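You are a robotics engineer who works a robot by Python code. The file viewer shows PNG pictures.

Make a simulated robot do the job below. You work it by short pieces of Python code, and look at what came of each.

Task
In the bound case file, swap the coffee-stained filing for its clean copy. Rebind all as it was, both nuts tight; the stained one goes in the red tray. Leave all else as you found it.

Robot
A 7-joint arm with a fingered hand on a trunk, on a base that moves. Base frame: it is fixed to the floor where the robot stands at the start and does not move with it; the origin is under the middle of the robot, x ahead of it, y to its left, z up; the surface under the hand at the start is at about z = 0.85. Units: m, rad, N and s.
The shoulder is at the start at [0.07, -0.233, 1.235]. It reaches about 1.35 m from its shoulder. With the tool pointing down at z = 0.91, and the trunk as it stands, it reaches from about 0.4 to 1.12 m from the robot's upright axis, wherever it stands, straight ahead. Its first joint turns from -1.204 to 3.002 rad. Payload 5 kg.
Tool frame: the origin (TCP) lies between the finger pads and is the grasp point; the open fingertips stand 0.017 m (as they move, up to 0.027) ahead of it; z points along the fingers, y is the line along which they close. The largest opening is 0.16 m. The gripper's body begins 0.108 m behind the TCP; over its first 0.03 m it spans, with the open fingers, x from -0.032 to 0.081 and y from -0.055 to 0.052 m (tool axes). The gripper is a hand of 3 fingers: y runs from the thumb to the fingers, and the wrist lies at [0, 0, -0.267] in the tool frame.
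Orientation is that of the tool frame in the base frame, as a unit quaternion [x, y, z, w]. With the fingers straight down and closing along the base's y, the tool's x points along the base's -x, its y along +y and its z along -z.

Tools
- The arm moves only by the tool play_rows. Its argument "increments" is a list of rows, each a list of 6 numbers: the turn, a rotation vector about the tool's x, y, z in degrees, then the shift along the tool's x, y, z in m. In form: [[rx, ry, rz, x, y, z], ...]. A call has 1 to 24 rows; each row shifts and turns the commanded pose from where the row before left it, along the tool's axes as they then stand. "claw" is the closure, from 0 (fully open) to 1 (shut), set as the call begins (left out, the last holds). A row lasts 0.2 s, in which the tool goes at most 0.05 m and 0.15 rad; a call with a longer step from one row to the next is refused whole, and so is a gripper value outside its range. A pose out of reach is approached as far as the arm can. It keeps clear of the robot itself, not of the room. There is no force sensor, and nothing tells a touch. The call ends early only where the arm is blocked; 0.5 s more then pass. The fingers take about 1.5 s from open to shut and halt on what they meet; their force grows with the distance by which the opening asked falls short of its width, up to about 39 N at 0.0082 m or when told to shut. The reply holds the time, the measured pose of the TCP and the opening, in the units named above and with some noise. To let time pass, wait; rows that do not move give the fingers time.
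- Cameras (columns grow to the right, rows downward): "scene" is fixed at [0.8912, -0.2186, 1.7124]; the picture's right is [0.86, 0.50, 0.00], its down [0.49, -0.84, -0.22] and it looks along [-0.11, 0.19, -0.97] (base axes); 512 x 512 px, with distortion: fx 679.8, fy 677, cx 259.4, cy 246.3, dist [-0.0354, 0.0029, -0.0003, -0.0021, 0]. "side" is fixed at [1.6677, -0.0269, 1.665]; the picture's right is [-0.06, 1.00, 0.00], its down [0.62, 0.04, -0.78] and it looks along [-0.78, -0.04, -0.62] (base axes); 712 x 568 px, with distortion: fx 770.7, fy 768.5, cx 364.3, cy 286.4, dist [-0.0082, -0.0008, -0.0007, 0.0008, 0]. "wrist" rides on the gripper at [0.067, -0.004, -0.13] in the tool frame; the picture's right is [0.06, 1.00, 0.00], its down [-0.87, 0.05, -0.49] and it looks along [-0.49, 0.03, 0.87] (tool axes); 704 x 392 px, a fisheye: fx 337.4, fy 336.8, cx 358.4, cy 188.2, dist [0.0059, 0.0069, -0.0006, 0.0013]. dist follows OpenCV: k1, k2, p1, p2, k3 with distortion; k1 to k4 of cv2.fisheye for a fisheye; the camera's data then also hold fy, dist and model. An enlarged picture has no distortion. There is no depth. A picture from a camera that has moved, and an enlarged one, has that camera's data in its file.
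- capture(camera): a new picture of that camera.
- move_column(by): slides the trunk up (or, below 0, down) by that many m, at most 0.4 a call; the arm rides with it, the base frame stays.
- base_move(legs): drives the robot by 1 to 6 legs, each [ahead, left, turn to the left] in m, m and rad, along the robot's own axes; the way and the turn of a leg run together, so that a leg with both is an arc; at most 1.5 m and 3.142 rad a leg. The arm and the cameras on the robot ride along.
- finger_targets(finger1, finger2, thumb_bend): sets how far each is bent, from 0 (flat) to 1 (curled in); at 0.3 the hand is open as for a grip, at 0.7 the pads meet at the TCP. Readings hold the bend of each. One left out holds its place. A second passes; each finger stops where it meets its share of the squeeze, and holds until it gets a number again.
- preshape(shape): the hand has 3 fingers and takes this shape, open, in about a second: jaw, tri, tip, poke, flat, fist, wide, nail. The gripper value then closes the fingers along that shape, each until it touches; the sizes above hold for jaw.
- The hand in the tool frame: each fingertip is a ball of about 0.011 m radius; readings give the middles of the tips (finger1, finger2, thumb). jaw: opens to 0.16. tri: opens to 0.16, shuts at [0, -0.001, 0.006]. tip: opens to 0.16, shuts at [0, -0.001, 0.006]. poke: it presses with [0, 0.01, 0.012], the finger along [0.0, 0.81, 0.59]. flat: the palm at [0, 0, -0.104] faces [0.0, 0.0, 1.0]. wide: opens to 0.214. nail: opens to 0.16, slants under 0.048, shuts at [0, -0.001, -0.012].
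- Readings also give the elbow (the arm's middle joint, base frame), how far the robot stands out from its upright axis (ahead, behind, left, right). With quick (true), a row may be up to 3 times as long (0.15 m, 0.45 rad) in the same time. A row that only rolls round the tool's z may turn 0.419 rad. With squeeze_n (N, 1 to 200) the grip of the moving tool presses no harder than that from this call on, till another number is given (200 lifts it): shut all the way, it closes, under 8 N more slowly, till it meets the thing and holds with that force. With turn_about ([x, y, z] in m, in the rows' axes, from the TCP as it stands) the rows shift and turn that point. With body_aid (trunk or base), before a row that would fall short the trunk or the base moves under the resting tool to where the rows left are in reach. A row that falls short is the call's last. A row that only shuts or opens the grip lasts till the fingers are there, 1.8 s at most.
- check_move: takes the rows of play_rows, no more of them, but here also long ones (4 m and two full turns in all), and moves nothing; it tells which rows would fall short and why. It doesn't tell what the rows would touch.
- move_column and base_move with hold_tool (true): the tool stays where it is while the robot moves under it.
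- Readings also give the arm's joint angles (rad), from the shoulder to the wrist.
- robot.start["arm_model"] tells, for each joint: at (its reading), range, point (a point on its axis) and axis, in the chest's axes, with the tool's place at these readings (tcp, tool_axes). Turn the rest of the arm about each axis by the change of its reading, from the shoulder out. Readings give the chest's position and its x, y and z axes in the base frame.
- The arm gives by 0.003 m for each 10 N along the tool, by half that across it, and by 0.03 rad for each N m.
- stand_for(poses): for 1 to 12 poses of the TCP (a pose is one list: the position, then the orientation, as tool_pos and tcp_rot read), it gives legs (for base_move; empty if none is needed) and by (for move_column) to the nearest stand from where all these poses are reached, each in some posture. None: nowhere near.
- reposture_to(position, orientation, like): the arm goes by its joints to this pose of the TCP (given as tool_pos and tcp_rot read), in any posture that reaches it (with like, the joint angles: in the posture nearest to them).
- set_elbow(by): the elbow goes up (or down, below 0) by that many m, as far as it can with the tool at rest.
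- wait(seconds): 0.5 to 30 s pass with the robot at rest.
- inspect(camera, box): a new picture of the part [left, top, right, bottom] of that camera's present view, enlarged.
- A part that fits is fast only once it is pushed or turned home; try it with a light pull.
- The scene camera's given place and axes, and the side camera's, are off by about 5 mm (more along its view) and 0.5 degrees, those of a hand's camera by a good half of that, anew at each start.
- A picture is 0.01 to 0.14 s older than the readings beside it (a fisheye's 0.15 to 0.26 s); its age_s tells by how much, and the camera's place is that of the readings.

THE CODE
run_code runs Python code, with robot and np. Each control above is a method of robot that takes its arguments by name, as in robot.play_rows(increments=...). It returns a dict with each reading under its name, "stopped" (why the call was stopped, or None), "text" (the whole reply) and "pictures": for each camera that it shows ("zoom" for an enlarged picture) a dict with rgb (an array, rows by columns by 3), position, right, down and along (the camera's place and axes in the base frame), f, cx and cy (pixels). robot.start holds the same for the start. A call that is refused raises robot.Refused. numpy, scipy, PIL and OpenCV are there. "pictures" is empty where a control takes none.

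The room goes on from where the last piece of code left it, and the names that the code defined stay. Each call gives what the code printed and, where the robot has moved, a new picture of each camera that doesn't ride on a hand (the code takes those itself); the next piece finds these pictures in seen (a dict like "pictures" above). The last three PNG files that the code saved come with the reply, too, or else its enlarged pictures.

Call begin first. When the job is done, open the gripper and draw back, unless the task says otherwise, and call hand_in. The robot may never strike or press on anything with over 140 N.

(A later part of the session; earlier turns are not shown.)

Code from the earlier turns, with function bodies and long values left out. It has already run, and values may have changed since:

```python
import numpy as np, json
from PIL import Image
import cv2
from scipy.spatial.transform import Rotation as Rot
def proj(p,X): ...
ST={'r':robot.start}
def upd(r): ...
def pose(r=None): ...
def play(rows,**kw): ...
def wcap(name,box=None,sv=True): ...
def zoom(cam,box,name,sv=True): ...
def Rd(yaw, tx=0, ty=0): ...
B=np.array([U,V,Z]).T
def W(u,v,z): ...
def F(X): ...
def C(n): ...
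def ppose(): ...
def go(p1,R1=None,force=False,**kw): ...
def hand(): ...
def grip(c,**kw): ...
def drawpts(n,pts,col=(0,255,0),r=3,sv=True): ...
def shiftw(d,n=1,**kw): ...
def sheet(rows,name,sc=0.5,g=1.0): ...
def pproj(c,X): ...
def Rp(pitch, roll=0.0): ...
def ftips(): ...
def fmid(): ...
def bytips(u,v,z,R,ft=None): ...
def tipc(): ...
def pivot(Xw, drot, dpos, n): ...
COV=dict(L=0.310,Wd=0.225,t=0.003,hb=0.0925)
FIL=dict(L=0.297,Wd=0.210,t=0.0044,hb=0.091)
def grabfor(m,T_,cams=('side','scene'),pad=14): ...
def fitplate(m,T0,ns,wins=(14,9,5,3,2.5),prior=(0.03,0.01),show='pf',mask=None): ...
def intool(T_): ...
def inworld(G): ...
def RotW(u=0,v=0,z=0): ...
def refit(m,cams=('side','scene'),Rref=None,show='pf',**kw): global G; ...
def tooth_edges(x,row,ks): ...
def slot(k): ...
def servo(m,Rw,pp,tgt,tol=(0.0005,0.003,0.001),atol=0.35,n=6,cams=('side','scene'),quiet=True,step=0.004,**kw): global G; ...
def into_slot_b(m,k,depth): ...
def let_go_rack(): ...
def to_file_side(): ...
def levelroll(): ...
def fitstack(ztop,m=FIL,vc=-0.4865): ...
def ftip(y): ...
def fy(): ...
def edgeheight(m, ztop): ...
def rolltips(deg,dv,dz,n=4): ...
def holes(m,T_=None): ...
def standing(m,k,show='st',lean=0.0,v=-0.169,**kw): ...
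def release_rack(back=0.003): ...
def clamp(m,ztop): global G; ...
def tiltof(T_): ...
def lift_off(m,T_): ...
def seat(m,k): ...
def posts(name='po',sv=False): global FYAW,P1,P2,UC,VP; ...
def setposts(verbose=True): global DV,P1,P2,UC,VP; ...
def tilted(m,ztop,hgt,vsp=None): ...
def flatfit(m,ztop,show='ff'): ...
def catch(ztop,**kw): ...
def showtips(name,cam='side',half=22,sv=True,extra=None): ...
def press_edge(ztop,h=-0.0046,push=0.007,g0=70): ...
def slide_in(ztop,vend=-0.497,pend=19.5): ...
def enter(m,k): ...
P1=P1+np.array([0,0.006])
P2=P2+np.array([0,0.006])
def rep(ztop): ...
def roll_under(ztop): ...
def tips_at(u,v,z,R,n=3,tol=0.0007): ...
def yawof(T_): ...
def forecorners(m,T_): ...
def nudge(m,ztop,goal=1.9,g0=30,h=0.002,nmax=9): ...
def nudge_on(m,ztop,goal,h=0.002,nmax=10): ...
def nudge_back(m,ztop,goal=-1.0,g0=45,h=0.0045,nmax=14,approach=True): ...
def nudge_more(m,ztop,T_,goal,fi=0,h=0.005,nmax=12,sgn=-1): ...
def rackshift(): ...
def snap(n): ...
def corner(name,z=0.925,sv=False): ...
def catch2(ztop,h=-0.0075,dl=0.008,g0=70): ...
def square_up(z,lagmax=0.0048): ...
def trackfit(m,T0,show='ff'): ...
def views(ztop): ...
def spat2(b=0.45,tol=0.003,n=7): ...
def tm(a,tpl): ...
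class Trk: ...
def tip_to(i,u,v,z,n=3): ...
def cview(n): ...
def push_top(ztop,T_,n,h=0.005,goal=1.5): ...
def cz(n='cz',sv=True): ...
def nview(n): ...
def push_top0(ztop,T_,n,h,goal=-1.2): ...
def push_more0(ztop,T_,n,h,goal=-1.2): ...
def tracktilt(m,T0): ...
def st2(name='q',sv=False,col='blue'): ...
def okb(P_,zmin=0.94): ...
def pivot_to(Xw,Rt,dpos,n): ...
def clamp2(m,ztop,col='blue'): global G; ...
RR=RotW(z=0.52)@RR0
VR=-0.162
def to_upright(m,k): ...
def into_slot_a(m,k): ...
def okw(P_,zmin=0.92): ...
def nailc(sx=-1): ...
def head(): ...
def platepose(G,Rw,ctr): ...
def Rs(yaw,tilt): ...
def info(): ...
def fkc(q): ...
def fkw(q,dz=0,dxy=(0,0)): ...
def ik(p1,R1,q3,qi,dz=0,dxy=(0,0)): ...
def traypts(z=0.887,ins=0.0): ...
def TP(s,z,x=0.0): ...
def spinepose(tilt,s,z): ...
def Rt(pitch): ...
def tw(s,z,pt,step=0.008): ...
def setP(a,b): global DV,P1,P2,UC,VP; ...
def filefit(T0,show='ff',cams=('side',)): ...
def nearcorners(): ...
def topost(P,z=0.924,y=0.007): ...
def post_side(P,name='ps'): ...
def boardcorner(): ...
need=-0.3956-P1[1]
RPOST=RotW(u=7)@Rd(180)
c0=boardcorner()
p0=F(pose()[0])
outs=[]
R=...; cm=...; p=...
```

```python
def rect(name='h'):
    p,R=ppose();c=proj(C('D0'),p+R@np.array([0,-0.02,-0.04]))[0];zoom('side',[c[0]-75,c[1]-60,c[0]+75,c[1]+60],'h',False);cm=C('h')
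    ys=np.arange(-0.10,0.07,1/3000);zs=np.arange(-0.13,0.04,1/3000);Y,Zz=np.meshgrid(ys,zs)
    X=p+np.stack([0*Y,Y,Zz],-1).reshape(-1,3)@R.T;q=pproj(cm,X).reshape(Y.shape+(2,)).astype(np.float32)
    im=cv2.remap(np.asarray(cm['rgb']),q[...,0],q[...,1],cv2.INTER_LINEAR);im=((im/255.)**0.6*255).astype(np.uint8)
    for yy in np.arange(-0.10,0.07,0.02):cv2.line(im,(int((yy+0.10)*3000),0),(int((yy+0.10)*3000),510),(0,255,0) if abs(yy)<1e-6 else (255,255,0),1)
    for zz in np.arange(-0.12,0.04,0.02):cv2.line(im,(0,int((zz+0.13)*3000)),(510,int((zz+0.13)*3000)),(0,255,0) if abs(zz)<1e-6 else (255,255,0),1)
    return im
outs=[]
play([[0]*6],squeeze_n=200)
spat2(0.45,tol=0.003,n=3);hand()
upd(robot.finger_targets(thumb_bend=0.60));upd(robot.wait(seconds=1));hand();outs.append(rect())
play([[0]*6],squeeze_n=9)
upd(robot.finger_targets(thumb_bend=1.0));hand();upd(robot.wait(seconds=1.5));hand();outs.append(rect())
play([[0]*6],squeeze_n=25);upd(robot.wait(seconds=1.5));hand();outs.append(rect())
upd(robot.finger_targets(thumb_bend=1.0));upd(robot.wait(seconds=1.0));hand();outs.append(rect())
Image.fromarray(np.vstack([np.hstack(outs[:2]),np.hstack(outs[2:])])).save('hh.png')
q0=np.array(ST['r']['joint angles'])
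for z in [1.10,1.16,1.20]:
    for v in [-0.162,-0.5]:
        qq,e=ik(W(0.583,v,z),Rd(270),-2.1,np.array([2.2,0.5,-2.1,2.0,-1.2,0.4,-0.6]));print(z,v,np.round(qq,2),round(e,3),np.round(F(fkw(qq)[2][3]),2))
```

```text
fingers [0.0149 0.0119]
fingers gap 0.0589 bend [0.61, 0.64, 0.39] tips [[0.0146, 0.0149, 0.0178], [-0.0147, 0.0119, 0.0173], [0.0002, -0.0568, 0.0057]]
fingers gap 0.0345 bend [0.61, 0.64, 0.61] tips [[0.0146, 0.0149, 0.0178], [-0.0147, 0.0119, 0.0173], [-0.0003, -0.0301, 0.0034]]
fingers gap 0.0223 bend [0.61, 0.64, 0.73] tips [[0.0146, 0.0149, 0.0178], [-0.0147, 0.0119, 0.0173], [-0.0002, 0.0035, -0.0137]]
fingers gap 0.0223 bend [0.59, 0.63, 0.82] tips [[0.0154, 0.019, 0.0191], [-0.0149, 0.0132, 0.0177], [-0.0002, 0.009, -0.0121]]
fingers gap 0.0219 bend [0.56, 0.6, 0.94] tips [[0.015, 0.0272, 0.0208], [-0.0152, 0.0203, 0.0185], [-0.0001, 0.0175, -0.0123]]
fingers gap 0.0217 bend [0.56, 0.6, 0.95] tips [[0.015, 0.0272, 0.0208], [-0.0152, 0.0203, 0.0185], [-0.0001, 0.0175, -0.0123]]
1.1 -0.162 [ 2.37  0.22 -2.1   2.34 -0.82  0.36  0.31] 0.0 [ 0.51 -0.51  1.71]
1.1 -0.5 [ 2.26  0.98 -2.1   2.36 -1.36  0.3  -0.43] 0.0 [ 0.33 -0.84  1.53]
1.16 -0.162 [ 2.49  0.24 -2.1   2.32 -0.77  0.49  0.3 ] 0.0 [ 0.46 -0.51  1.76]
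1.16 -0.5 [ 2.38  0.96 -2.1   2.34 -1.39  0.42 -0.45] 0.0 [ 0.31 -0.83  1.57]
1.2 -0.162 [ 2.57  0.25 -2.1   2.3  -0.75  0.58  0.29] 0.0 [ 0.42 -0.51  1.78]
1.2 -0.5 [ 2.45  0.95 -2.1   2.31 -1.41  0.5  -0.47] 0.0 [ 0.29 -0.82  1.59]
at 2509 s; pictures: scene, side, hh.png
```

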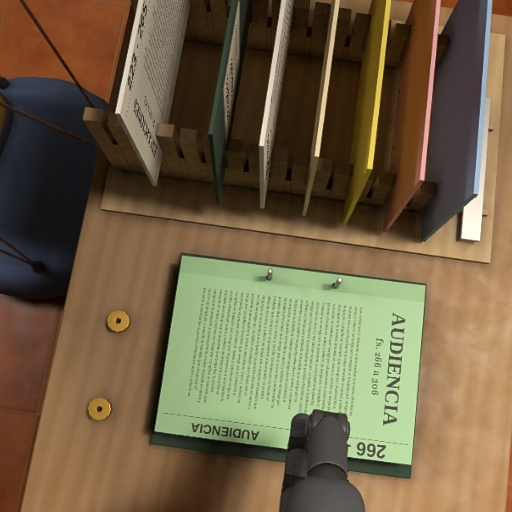

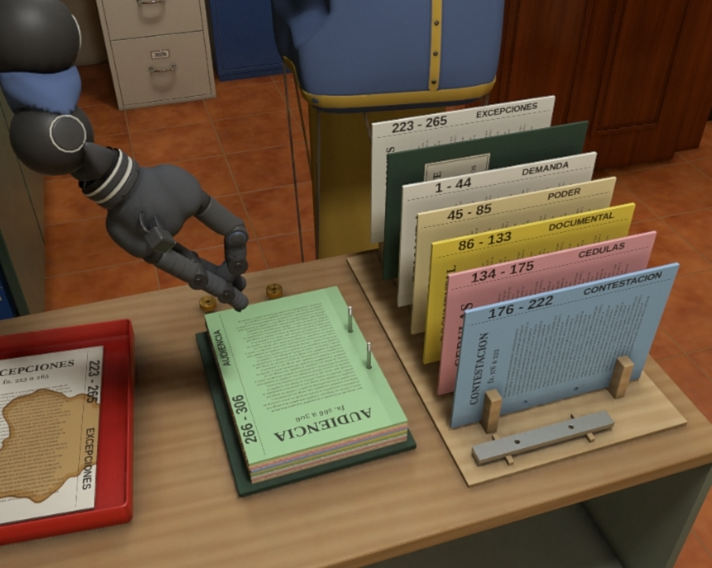

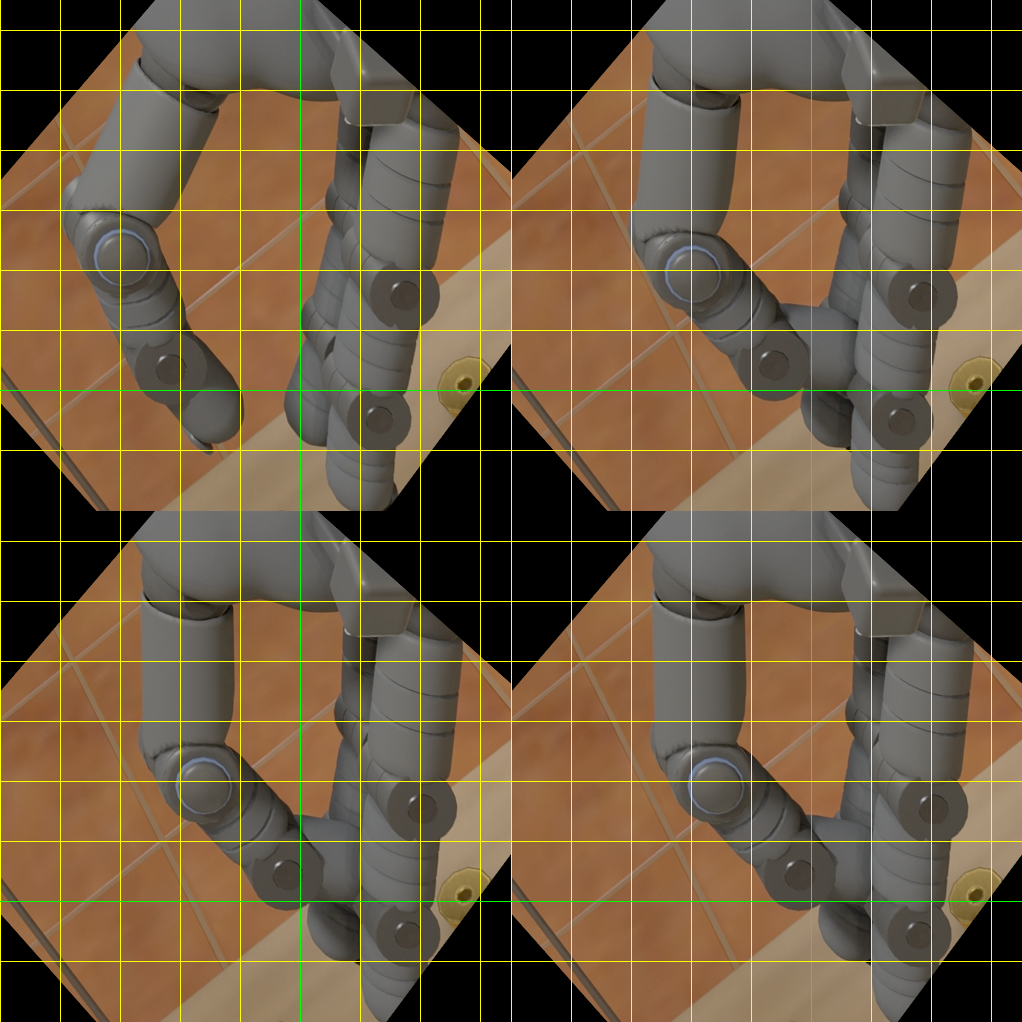

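```python
play([[0]*6],squeeze_n=200)
upd(robot.finger_targets(thumb_bend=0.45))
spat2(0.45,tol=0.0016,n=9)
upd(robot.finger_targets(thumb_bend=0.60));upd(robot.wait(seconds=1));hand()
GN=np.array([[1,0,0],[0,0,-1],[0,1,0]],float)
def Rh(al,Rsheet=None): return RotW(v=al)@(RR if Rsheet is None else Rsheet)@GN.T
print(np.round(B.T@Rh(0),3))
T1=standing(FIL,1,v=VR,show=None)
top=F(T1[1]+T1[0]@[0,-0.105,-0.00445]);print('top back edge',top)
go(W(0.78,-0.53,1.16),Rd(335),verbose=False);go(W(0.68,-0.45,1.21),Rd(280),verbose=False);info()
go(bytips(top[0]-0.016,-0.33,1.19,Rh(4),fmid()),Rh(4),verbose=False);info()
go(bytips(top[0]-0.016,top[1],1.185,Rh(4),fmid()),Rh(4),step=0.025);info()
wcap('w0',None,True)
c=proj(C('D0'),W(0.60,-0.162,1.16))[0];zoom('side',[c[0]-75,c[1]-70,c[0]+75,c[1]+50],'t1',False);drawpts('t1',[W(*x) for x in ftips()]+[W(*top)],r=2)
```

```text
fingers [0.0107 0.0162]
  fingers [0.0042 0.0152]
  fingers [0.005  0.0154]
  fingers [0.0042 0.0145]
  fingers [0.0038 0.0153]
  fingers [0.0027 0.0154]
  fingers [0.0037 0.016 ]
  fingers [0.0034 0.0151]
  fingers [0.0043 0.0152]
fingers gap 0.0238 bend [0.66, 0.62, 0.61] tips [[0.0145, 0.0043, 0.0163], [-0.0153, 0.0152, 0.0183], [0.0004, -0.0285, 0.0039]]
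[[ 0.006 -1.     0.   ]
 [-1.    -0.006  0.   ]
 [ 0.     0.    -1.   ]]
1 inl 194/207 rms 0.36 ctr [ 0.5831 -0.1632  1.0463] rot(u,v,z) [-0.26 -0.06  0.39] holes [ 0.5832 -0.1636  0.9553] top [ 0.583  -0.1627  1.1513] bottom [ 0.5832 -0.1636  0.9413] slot u 0.5808
top back edge [ 0.5785 -0.1628  1.1513]
tool [ 0.6777 -0.4493  1.2091] q [2.426, 0.737, -2.159, 2.138, -1.281, 0.522, -0.623] elbow [ 0.3726 -0.747   1.6474] gap 0.0253
tool [ 0.5757 -0.3319  1.2068] q [2.416, 0.642, -1.986, 2.351, -1.196, 0.623, -0.08] elbow [ 0.4026 -0.7048  1.6702] gap 0.0237
t 2553.7 at [ 0.5735 -0.1613  1.2007] err [-0.  -1.4  0.9] deg [0.12 0.19 0.4 ] q [2.339, 0.339, -1.836, 2.285, -1.068, 0.607, 0.25] gap 0.0256
tool [ 0.5735 -0.1613  1.2007] q [2.34, 0.34, -1.836, 2.285, -1.068, 0.607, 0.25] elbow [ 0.497  -0.5637  1.7043] gap 0.0256
at 2554 s; pictures: scene, side, w0.png, t1.png
```

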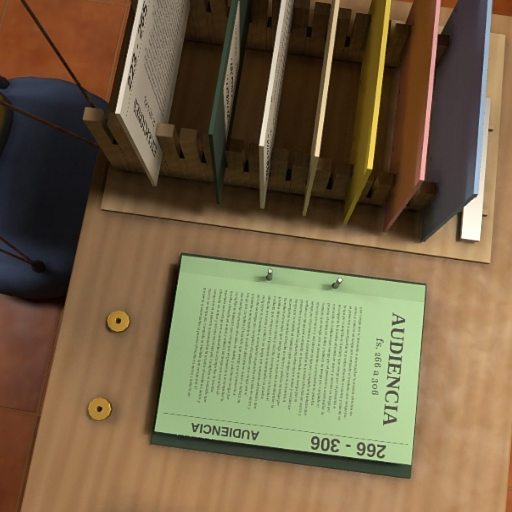

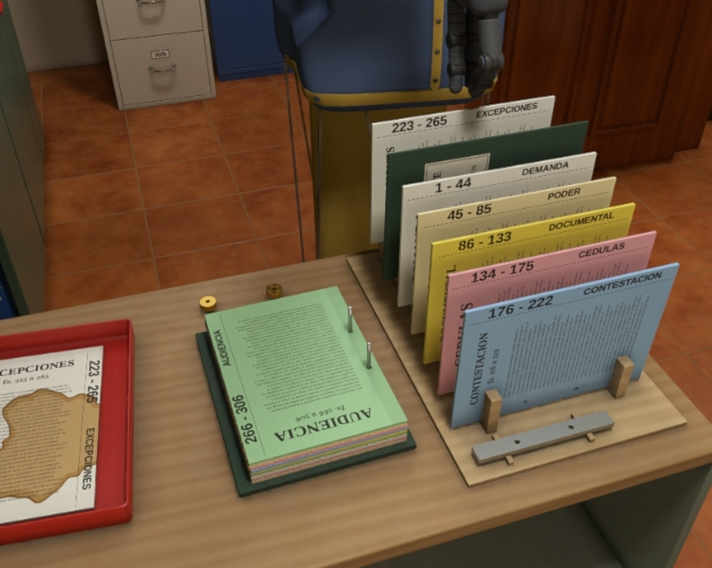

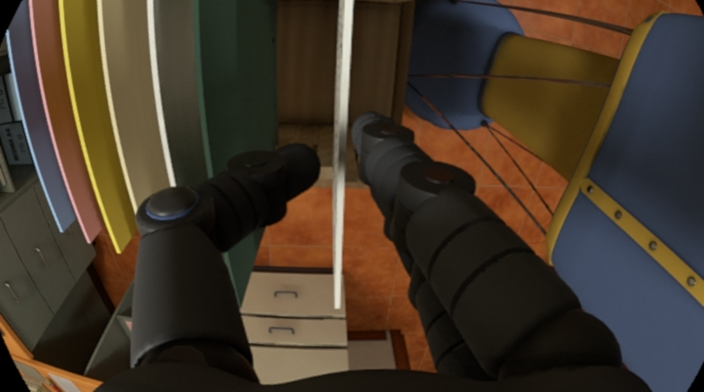

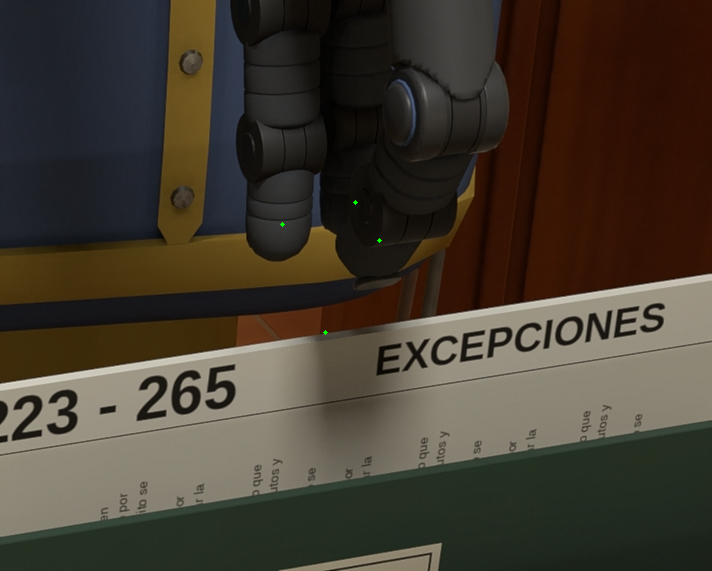

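```python
shiftw([0,0,0.025],3)
def spat3(b=0.45,tol=0.002,n=8,lo=0.009):
    play([[0]*6],squeeze_n=200)
    for i in range(n):
        upd(robot.preshape(shape='jaw' if i%2==0 else 'poke'));upd(robot.preshape(shape='flat'));y0=fy();th=ST['r']['fingertips'][2]
        upd(robot.finger_targets(thumb_bend=b));upd(robot.wait(seconds=0.7));y=fy();print('  fingers',y0,th,'->',y)
        if abs(y[0]-y[1])<tol and y.min()>lo:return True
    return False
spat3()
```

```text
fingers [0.0306 0.0321] [0.0002, 0.0263, 0.002] -> [0.0208 0.0171]
  fingers [0.0073 0.0082] [-0.0002, 0.0118, 0.0094] -> [-0.015  -0.0159]
  fingers [0.0313 0.0318] [0.0006, 0.0246, 0.0028] -> [0.0171 0.0163]
at 2568 s; pictures: scene, side
```

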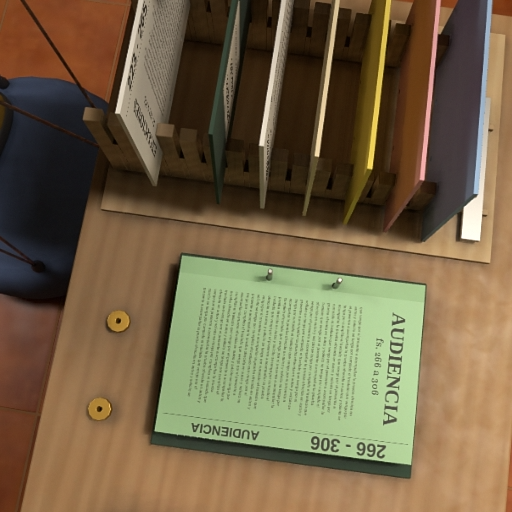

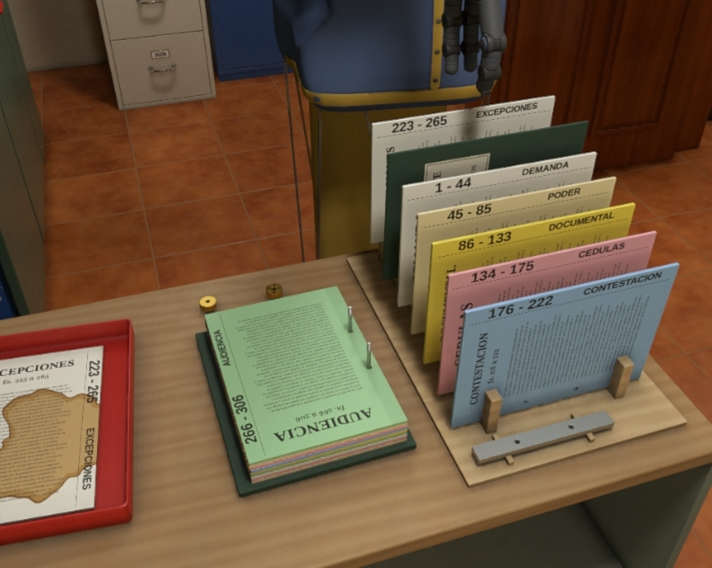

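```python
upd(robot.finger_targets(thumb_bend=0.60));upd(robot.wait(seconds=0.7));hand()
R_=Rh(4)
tips_at(top[0]-0.018,top[1],1.175,R_);wcap('w0',None,False)
go(bytips(top[0]-0.018,top[1],1.12,R_,fmid()),R_,step=0.008);wcap('w1',None,False)
tips_at(top[0]-0.016,top[1],1.094,R_);print(np.round(ftips(),4));wcap('w2',None,False)
tips_at(top[0]-0.0125,top[1],1.094,R_);print(np.round(ftips(),4));wcap('w3',None,False)
sheet([['w0','w1'],['w2','w3']],'ww',0.8,1.4)
showtips('a2','wrist')
c=proj(C('D0'),W(0.60,-0.162,1.15))[0];zoom('side',[c[0]-60,c[1]-48,c[0]+60,c[1]+48],'t1',True)
```

```text
fingers gap 0.0384 bend [0.62, 0.62, 0.6] tips [[0.0149, 0.0171, 0.0177], [-0.0157, 0.0163, 0.0177], [0.0004, -0.032, 0.0053]]
t 2576.3 at [ 0.5776 -0.1641  1.1365] err [ 0.8  1.4 -0. ] deg [ 0.19 -0.16 -0.36] q [2.248, 0.314, -1.887, 2.309, -1.049, 0.478, 0.253] gap 0.0382
[[ 0.5622 -0.1785  1.095 ]
 [ 0.5629 -0.1479  1.095 ]
 [ 0.612  -0.1639  1.104 ]]
[[ 0.5657 -0.1777  1.0935]
 [ 0.5664 -0.1471  1.0934]
 [ 0.6155 -0.1631  1.1023]]
at 2583 s; pictures: scene, side, ww.png, a2.png, t1.png
```

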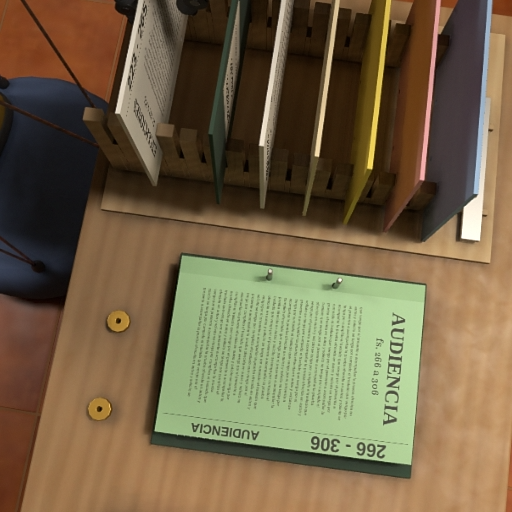

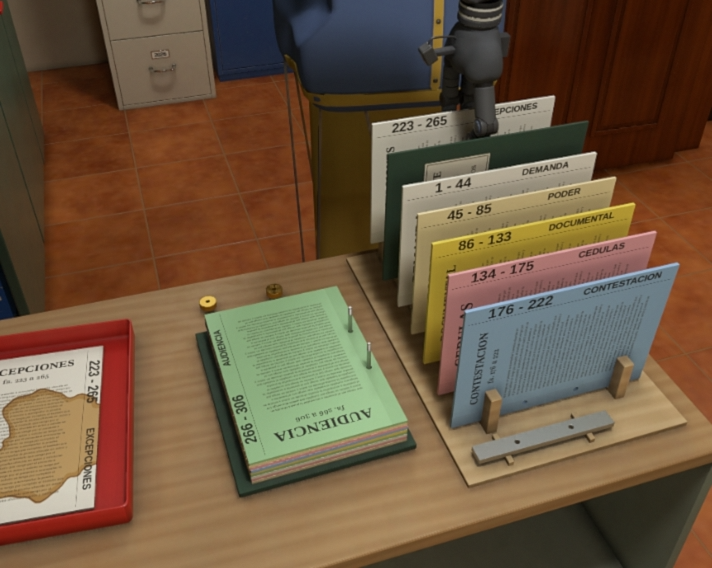

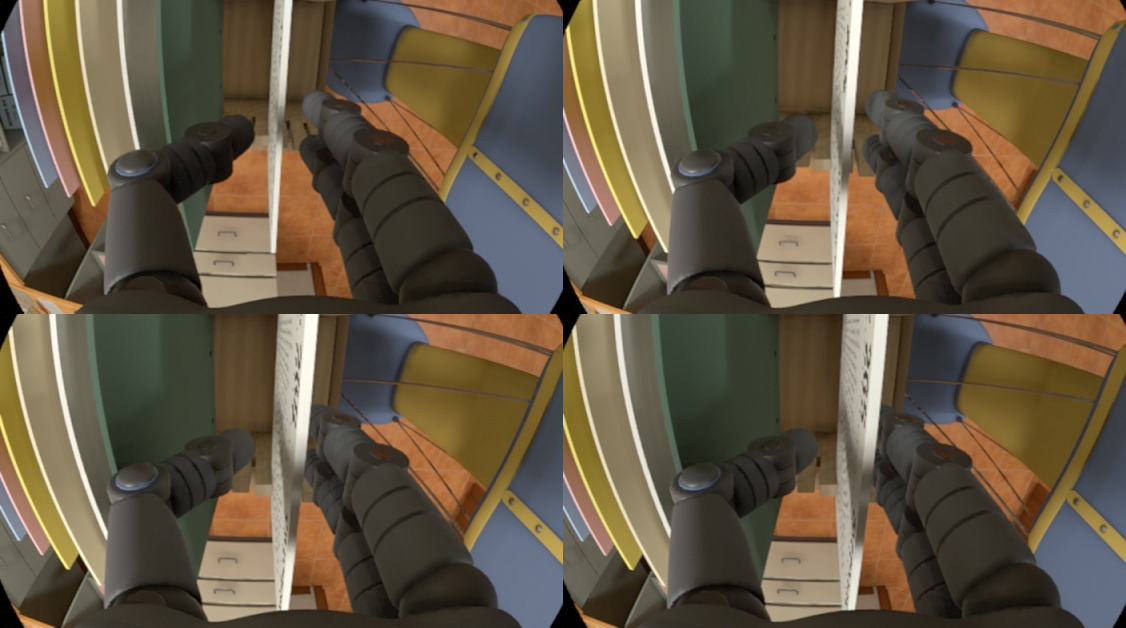

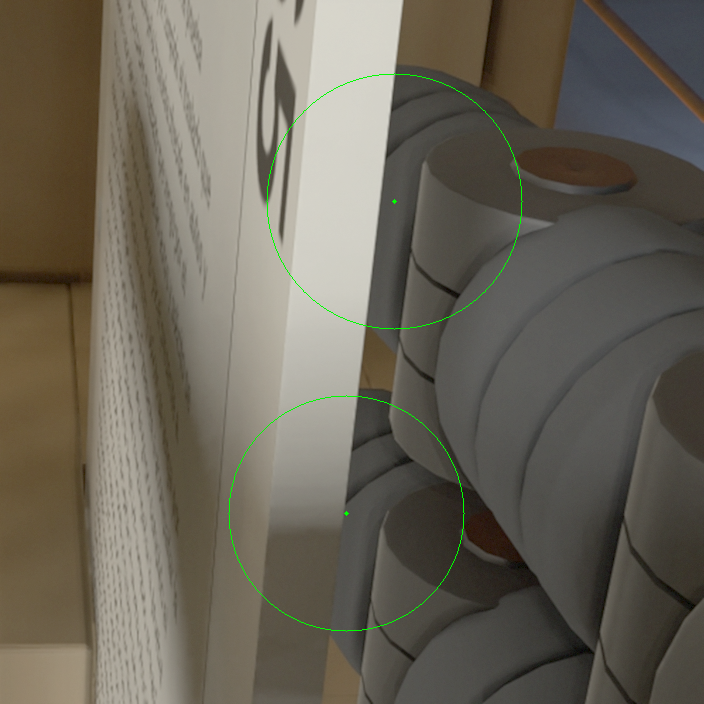

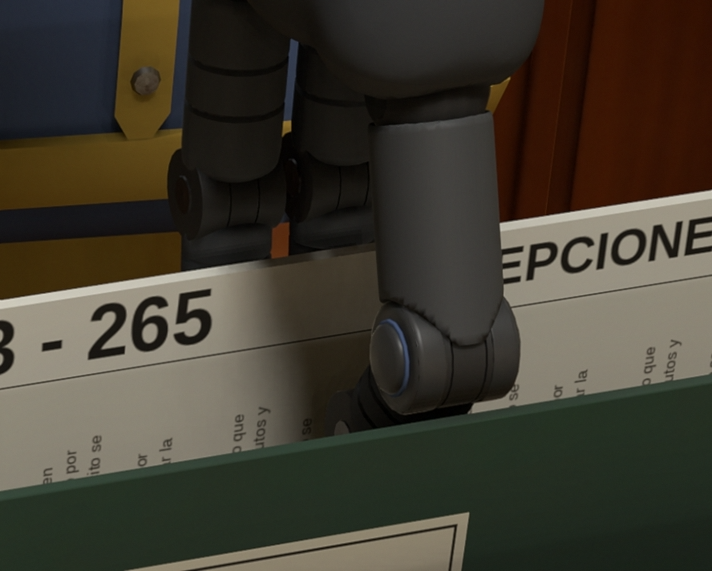

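```python
play([[0]*6],squeeze_n=9)
upd(robot.finger_targets(thumb_bend=1.0));upd(robot.wait(seconds=1.0));hand()
G=intool(T1);T_=refit(FIL,Rref=RR);print(np.round(G[0],3)[1],G[1])
def bot(T_,m=FIL): return F(T_[1]+T_[0]@[0,m['Wd']/2,0])
for da,dz in [(2,0.010),(3,0.010),(3,0.010)]:
    pivot(tipc()+[0.011,0,0.012],(0,da,0),(0,0,dz),4)
    G=intool((T_[0],T_[1]+W(0,0,dz)));T_=refit(FIL,Rref=RR);print('  ',bot(T_),np.round(G[0],3)[1],G[1]);hand()
wcap('w0',None,True)
```

```text
fingers gap 0.0205 bend [0.61, 0.61, 0.68] tips [[0.0149, 0.0176, 0.0193], [-0.0153, 0.0174, 0.0175], [0.0007, -0.004, -0.0065]]
inl 119/171 rms 0.39 ctr [ 0.5841 -0.1636  1.05  ] rot(u,v,z) [ 0.05 -0.08 -0.22] holes [ 0.5842 -0.1635  0.959 ]
[-0.002 -0.074 -0.997] [ 0.0005 -0.0038  0.0593]
inl 137/176 rms 0.41 ctr [ 0.5838 -0.1638  1.06  ] rot(u,v,z) [ 0.63 -0.91 -0.99] holes [ 0.5853 -0.1628  0.9691]
   [ 0.5855 -0.1627  0.9551] [ 0.015 -0.124 -0.992] [ 0.0014 -0.0055  0.0598]
fingers gap 0.0206 bend [0.61, 0.61, 0.68] tips [[0.015, 0.0176, 0.0187], [-0.0156, 0.0163, 0.0179], [-0.0002, -0.0034, -0.0049]]
inl 93/145 rms 0.46 ctr [ 0.5835 -0.1647  1.0698] rot(u,v,z) [-1.09 -2.51  0.96] holes [ 0.5875 -0.1664  0.9789]
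   [ 0.5881 -0.1666  0.9649] [-0.015 -0.202 -0.979] [ 0.0017 -0.0089  0.059 ]
fingers gap 0.0203 bend [0.61, 0.62, 0.68] tips [[0.015, 0.0176, 0.0187], [-0.0156, 0.0163, 0.0179], [0.0003, -0.0039, -0.006]]
inl 109/152 rms 0.46 ctr [ 0.5902 -0.1657  1.0911] rot(u,v,z) [ 0.77 -0.89 -1.47] holes [ 0.5916 -0.1645  1.0001]
   [ 0.5918 -0.1643  0.9861] [ 0.02  -0.226 -0.974] [ 0.0027 -0.0171  0.0455]
fingers gap 0.0203 bend [0.61, 0.62, 0.68] tips [[0.015, 0.0176, 0.0187], [-0.0156, 0.0163, 0.0179], [0.0001, -0.0021, -0.0063]]
at 2590 s; pictures: scene, side, pf.png, w0.png
```

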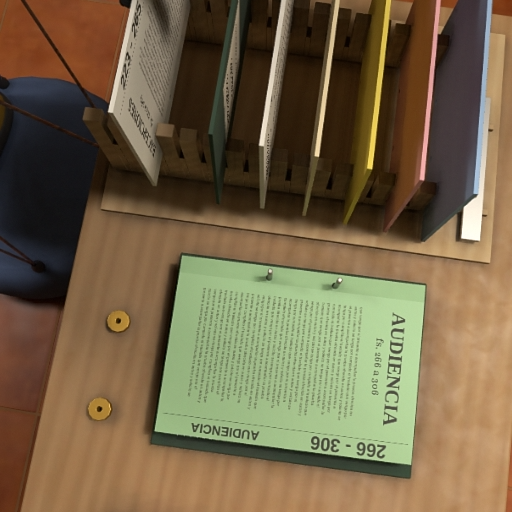

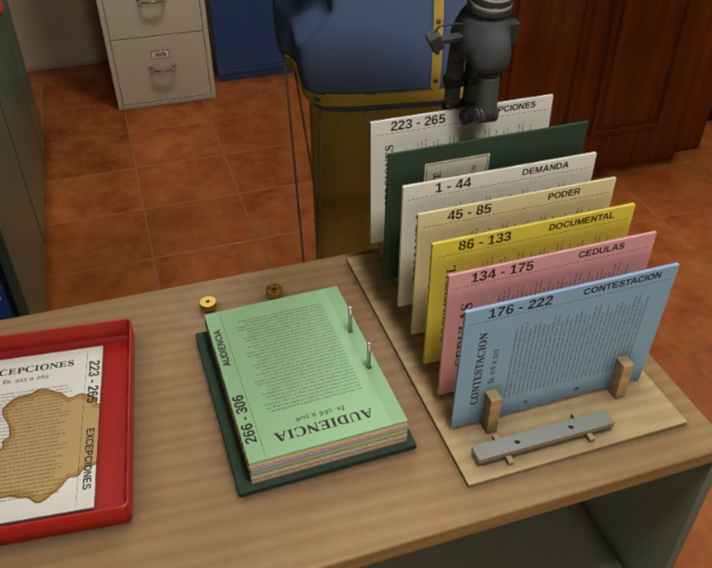

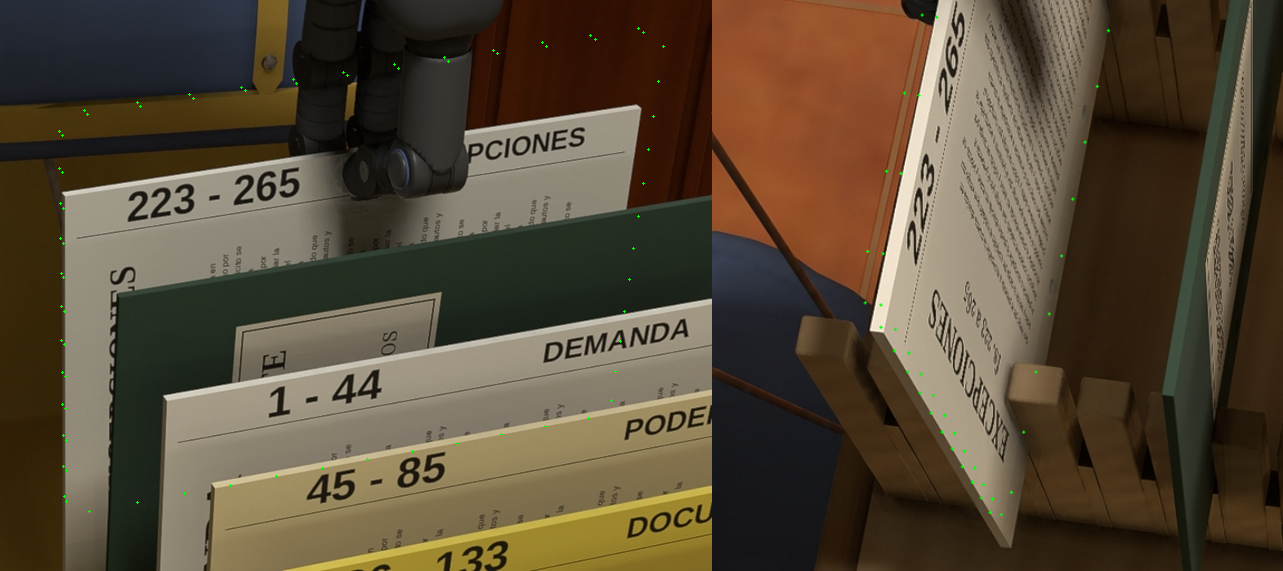

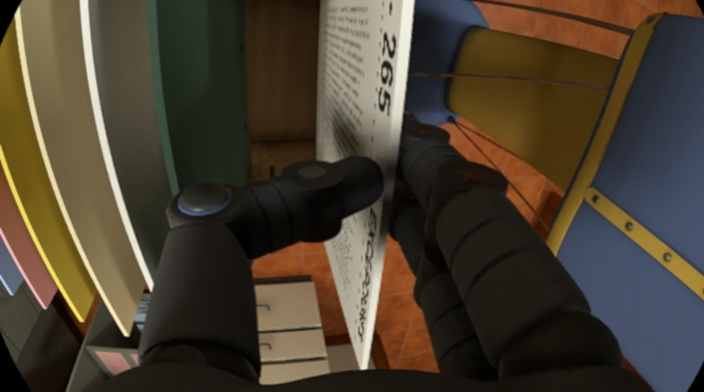

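```python
T1=standing(FIL,1,v=VR,lean=-1.5,show='st')
play([[0]*6],squeeze_n=200)
upd(robot.finger_targets(thumb_bend=0.62));upd(robot.wait(seconds=0.7));hand()
shiftw([-0.005,0,0],2)
T1=standing(FIL,1,v=VR,lean=-1.0,show=None);T4=standing(COV,4,v=VR,lean=1.0,show='st4')
print(np.round(ftips(),4))
```

```text
1 inl 190/200 rms 0.35 ctr [ 0.5802 -0.1631  1.0465] rot(u,v,z) [-0.28 -1.82  0.27] holes [ 0.5831 -0.1635  0.9555] top [ 0.5769 -0.1626  1.1514] bottom [ 0.5835 -0.1636  0.9415] slot u 0.5808
fingers gap 0.0301 bend [0.61, 0.62, 0.63] tips [[0.015, 0.0176, 0.0187], [-0.0156, 0.0163, 0.0179], [0.0001, -0.0213, 0.0]]
1 inl 189/204 rms 0.33 ctr [ 0.5804 -0.1634  1.0464] rot(u,v,z) [-0.29 -1.72  0.31] holes [ 0.5831 -0.1638  0.9555] top [ 0.5772 -0.1629  1.1514] bottom [ 0.5836 -0.1639  0.9415] slot u 0.5808
4 inl 176/221 rms 0.52 ctr [ 0.663  -0.1629  1.0359] rot(u,v,z) [ 0.03  2.07 -0.1 ] holes [ 0.6597 -0.1628  0.9434] top [ 0.6671 -0.1629  1.1483] bottom [ 0.659  -0.1628  0.9234] slot u 0.6585
[[ 0.5593 -0.1778  1.1253]
 [ 0.5607 -0.1472  1.1259]
 [ 0.6027 -0.1622  1.1324]]
at 2594 s; pictures: scene, side, st.png, st4.png
```

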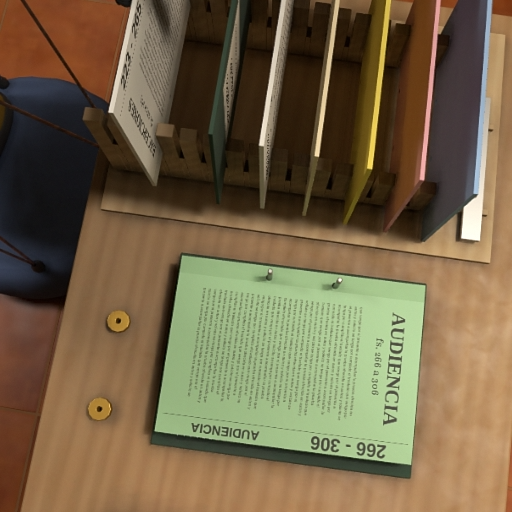

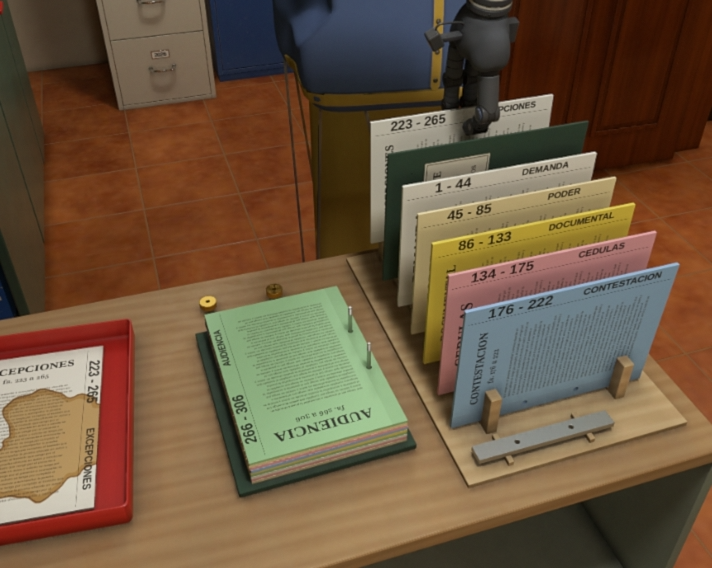

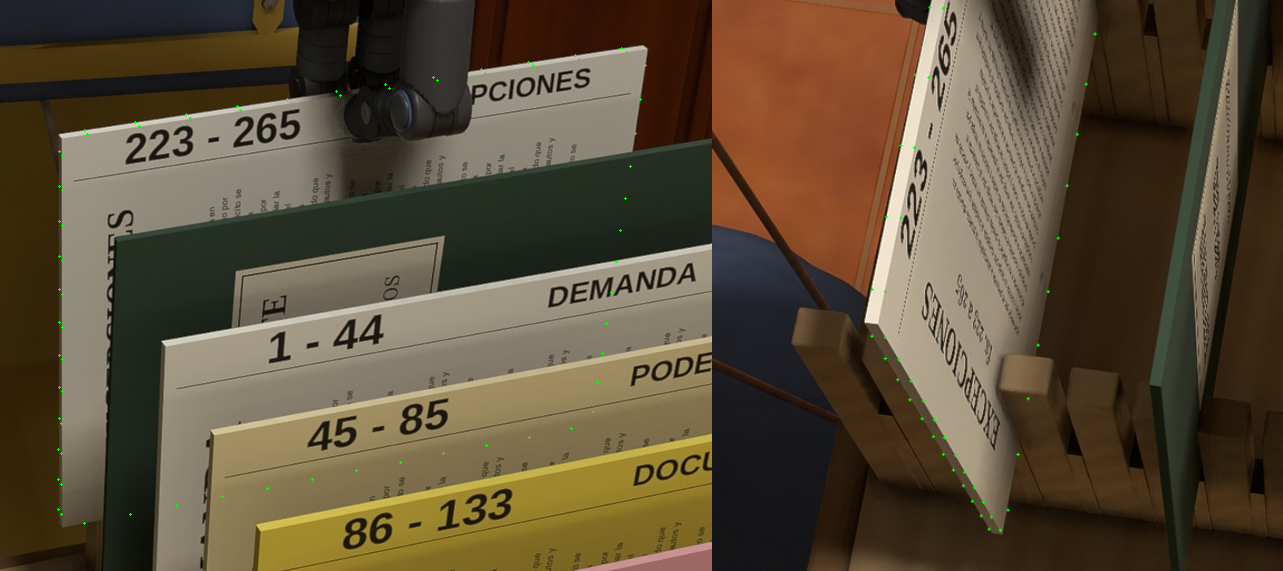

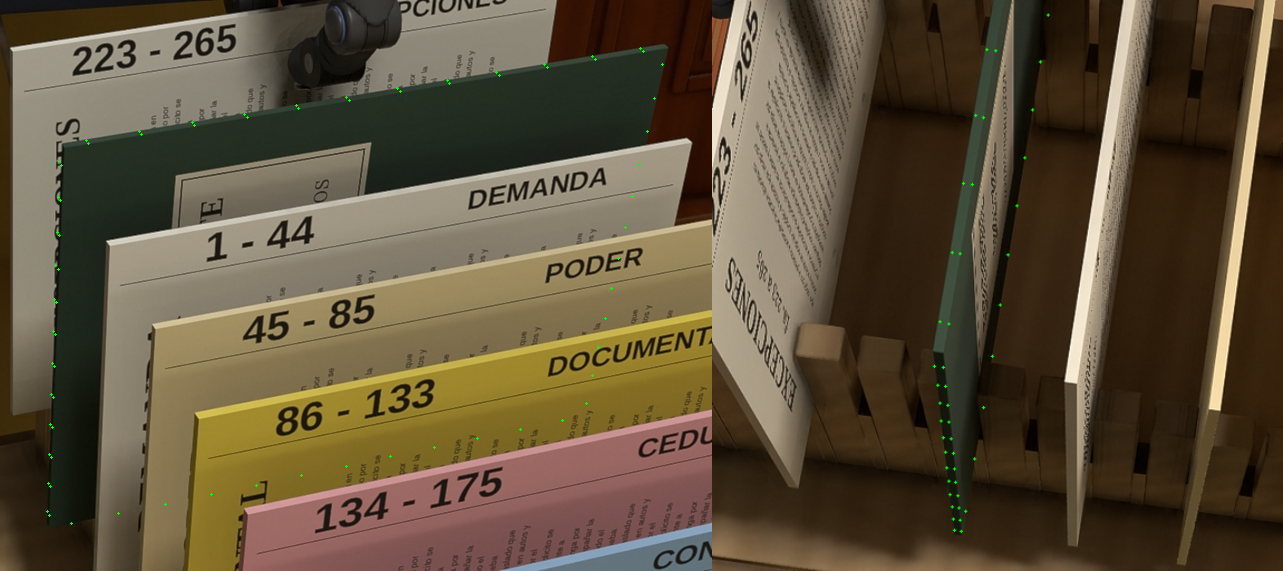

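```python
R_=Rh(8)
c=tipc();pivot_to(c,R_,(0.5555-c[0],0,0),3)
tips_at(0.5555,-0.163,1.10,R_);wcap('w0',None,False)
tips_at(0.5555,-0.163,1.064,R_);wcap('w1',None,False);print(np.round(ftips(),4))
T4=standing(COV,4,v=VR,lean=2.0,show=None)
upd(robot.finger_targets(thumb_bend=0.66));hand()
tips_at(0.565,-0.163,1.064,R_)
play([[0]*6],squeeze_n=13)
upd(robot.finger_targets(thumb_bend=1.0));upd(robot.wait(seconds=1.0));hand();wcap('w2',None,False)
T1=standing(FIL,1,v=VR,lean=-1.0,show='st');G=intool(T1);print(np.round(G[0],3)[1],G[1])
sheet([['w0','w1'],['w2','w2']],'ww',0.8,1.4)
```

```text
[[ 0.5563 -0.1782  1.0637]
 [ 0.5576 -0.1476  1.0645]
 [ 0.599  -0.1626  1.074 ]]
4 inl 167/217 rms 0.50 ctr [ 0.6631 -0.163   1.0359] rot(u,v,z) [ 0.07  2.08 -0.12] holes [ 0.6597 -0.1629  0.9435] top [ 0.6672 -0.1631  1.1483] bottom [ 0.659  -0.1628  0.9235] slot u 0.6585
fingers gap 0.0236 bend [0.61, 0.62, 0.66] tips [[0.015, 0.0176, 0.0187], [-0.0156, 0.0163, 0.0179], [-0.0001, -0.0132, -0.001]]
fingers gap 0.019 bend [0.61, 0.61, 0.69] tips [[0.0154, 0.0172, 0.0187], [-0.0156, 0.0163, 0.0179], [-0.0004, -0.003, -0.0037]]
1 inl 175/204 rms 0.33 ctr [ 0.5805 -0.1634  1.0467] rot(u,v,z) [-0.28 -1.69  0.28] holes [ 0.5832 -0.1638  0.9557] top [ 0.5774 -0.1629  1.1517] bottom [ 0.5836 -0.1639  0.9418] slot u 0.5808
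[-0.002 -0.16  -0.987] [0.0013 0.0014 0.0326]
at 2613 s; pictures: scene, side, st.png, ww.png
```

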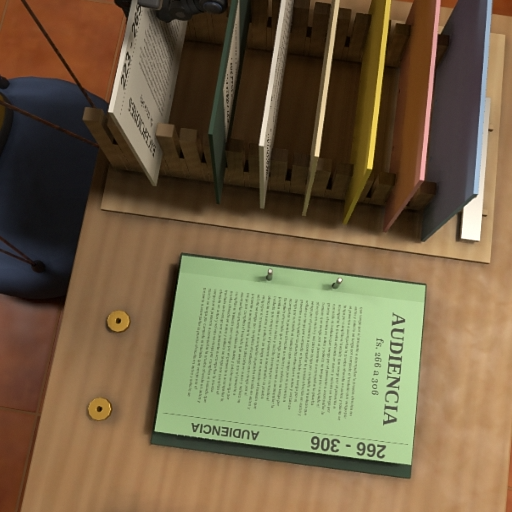

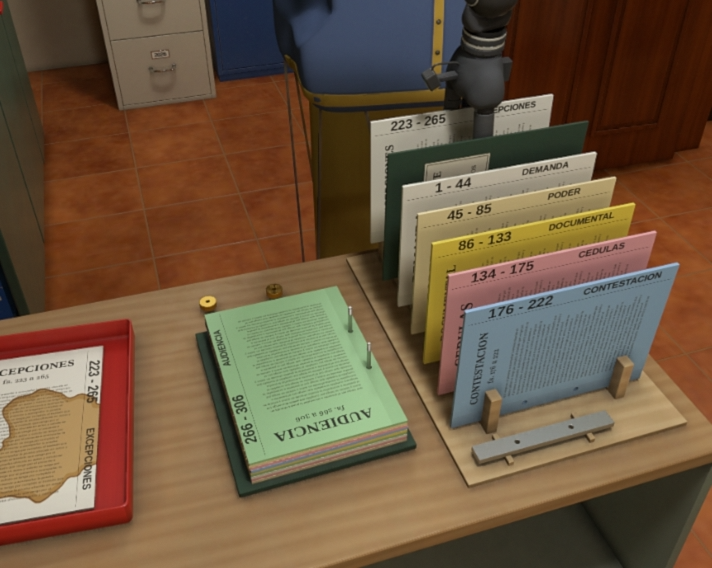

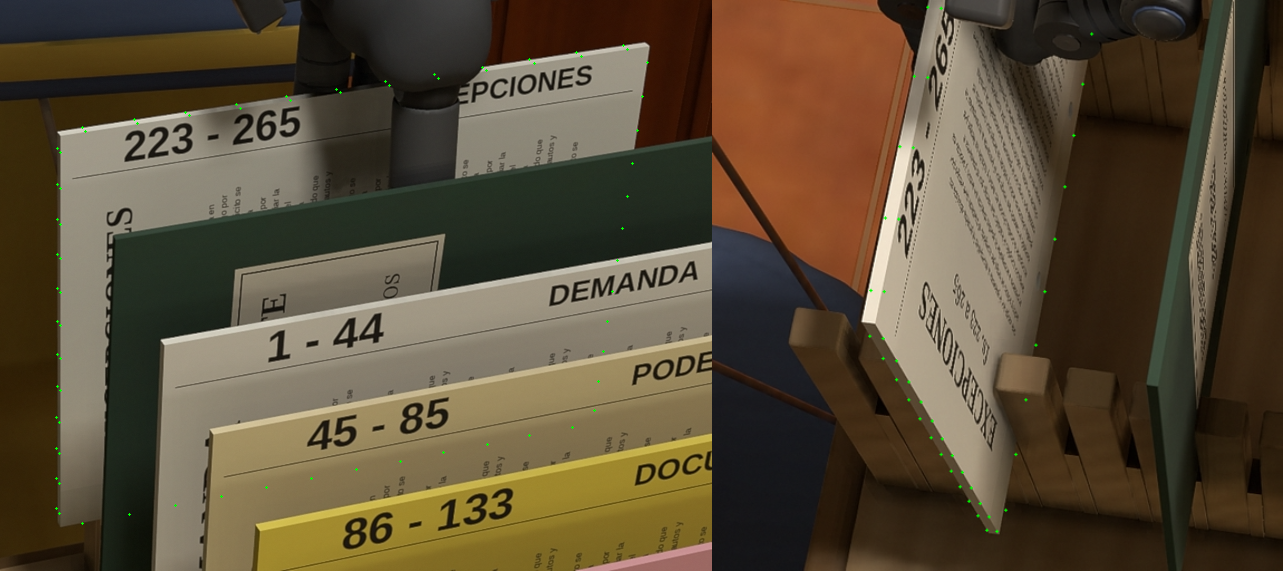

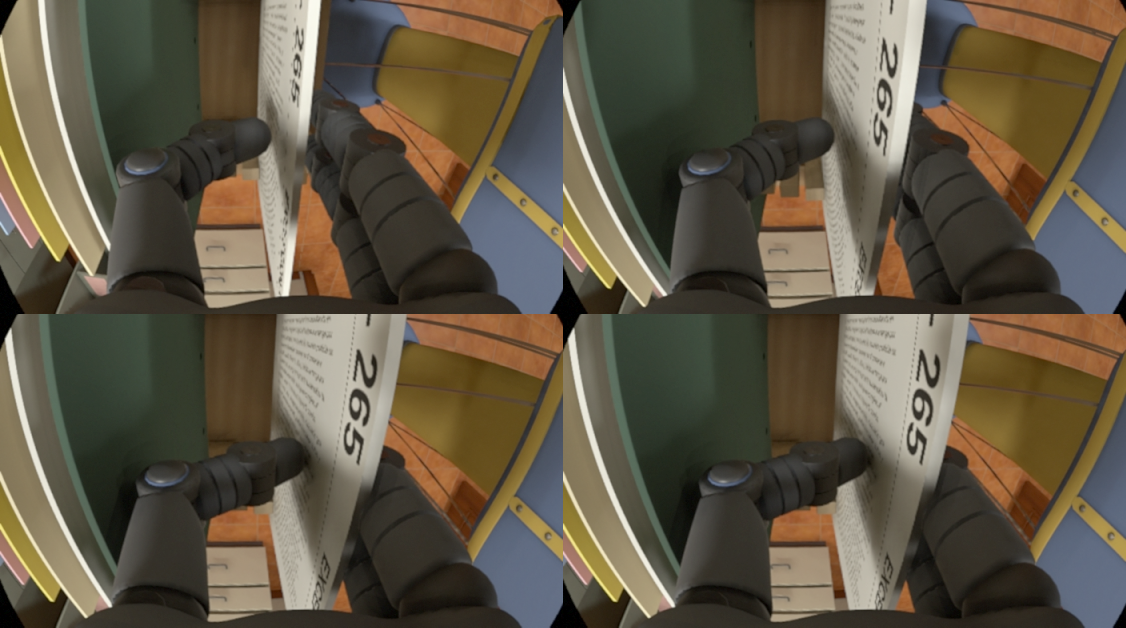

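```python
def leanof(T_): return np.degrees(F(Rot.from_matrix(T_[0]@RR.T).as_rotvec()))[1]
def refix(m,T0,show='pf',wins=(8,5,3,2.5)):
    global G
    T_,inf=fitplate(m,T0,grabfor(m,T0),show=show,wins=wins);G=intool(T_)
    print('  ',inf,'lean %.2f'%leanof(T_),'bottom',bot(T_,m),'G',np.round(G[0][1,1],3),np.round(G[1],4),'fy',fy(),'thumb',ST['r']['fingertips'][2][1:]);return T_
def centre(m,T_,tgt=0.0,n=6,tol=0.45):
    for i in range(n):
        e=tgt-leanof(T_)
        if abs(e)<tol:break
        shiftw([float(np.clip(np.radians(e)*0.12,-0.0022,0.0022)),0,0],1);T_=refix(m,T_)
    return T_
T_=centre(FIL,T1,-0.3)
play([[0]*6],squeeze_n=20);upd(robot.wait(seconds=1.0));T_=refix(FIL,T_)
T_=centre(FIL,T_,-0.3)
wcap('w0',None,True)
```

```text
inl 183/202 rms 0.38 lean -1.58 bottom [ 0.5833 -0.1634  0.9415] G -0.159 [0.0009 0.0021 0.0327] fy [0.0172 0.0181] thumb [-0.0029, -0.0052]
   inl 188/204 rms 0.37 lean -0.68 bottom [ 0.5821 -0.1636  0.9413] G -0.146 [0.     0.0036 0.0328] fy [0.0184 0.018 ] thumb [-0.0017, -0.0053]
   inl 185/205 rms 0.37 lean -0.67 bottom [ 0.5822 -0.1637  0.9413] G -0.146 [0.0001 0.0035 0.0327] fy [0.0184 0.018 ] thumb [-0.0017, -0.0053]
at 2616 s; pictures: scene, side, pf.png, w0.png
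```

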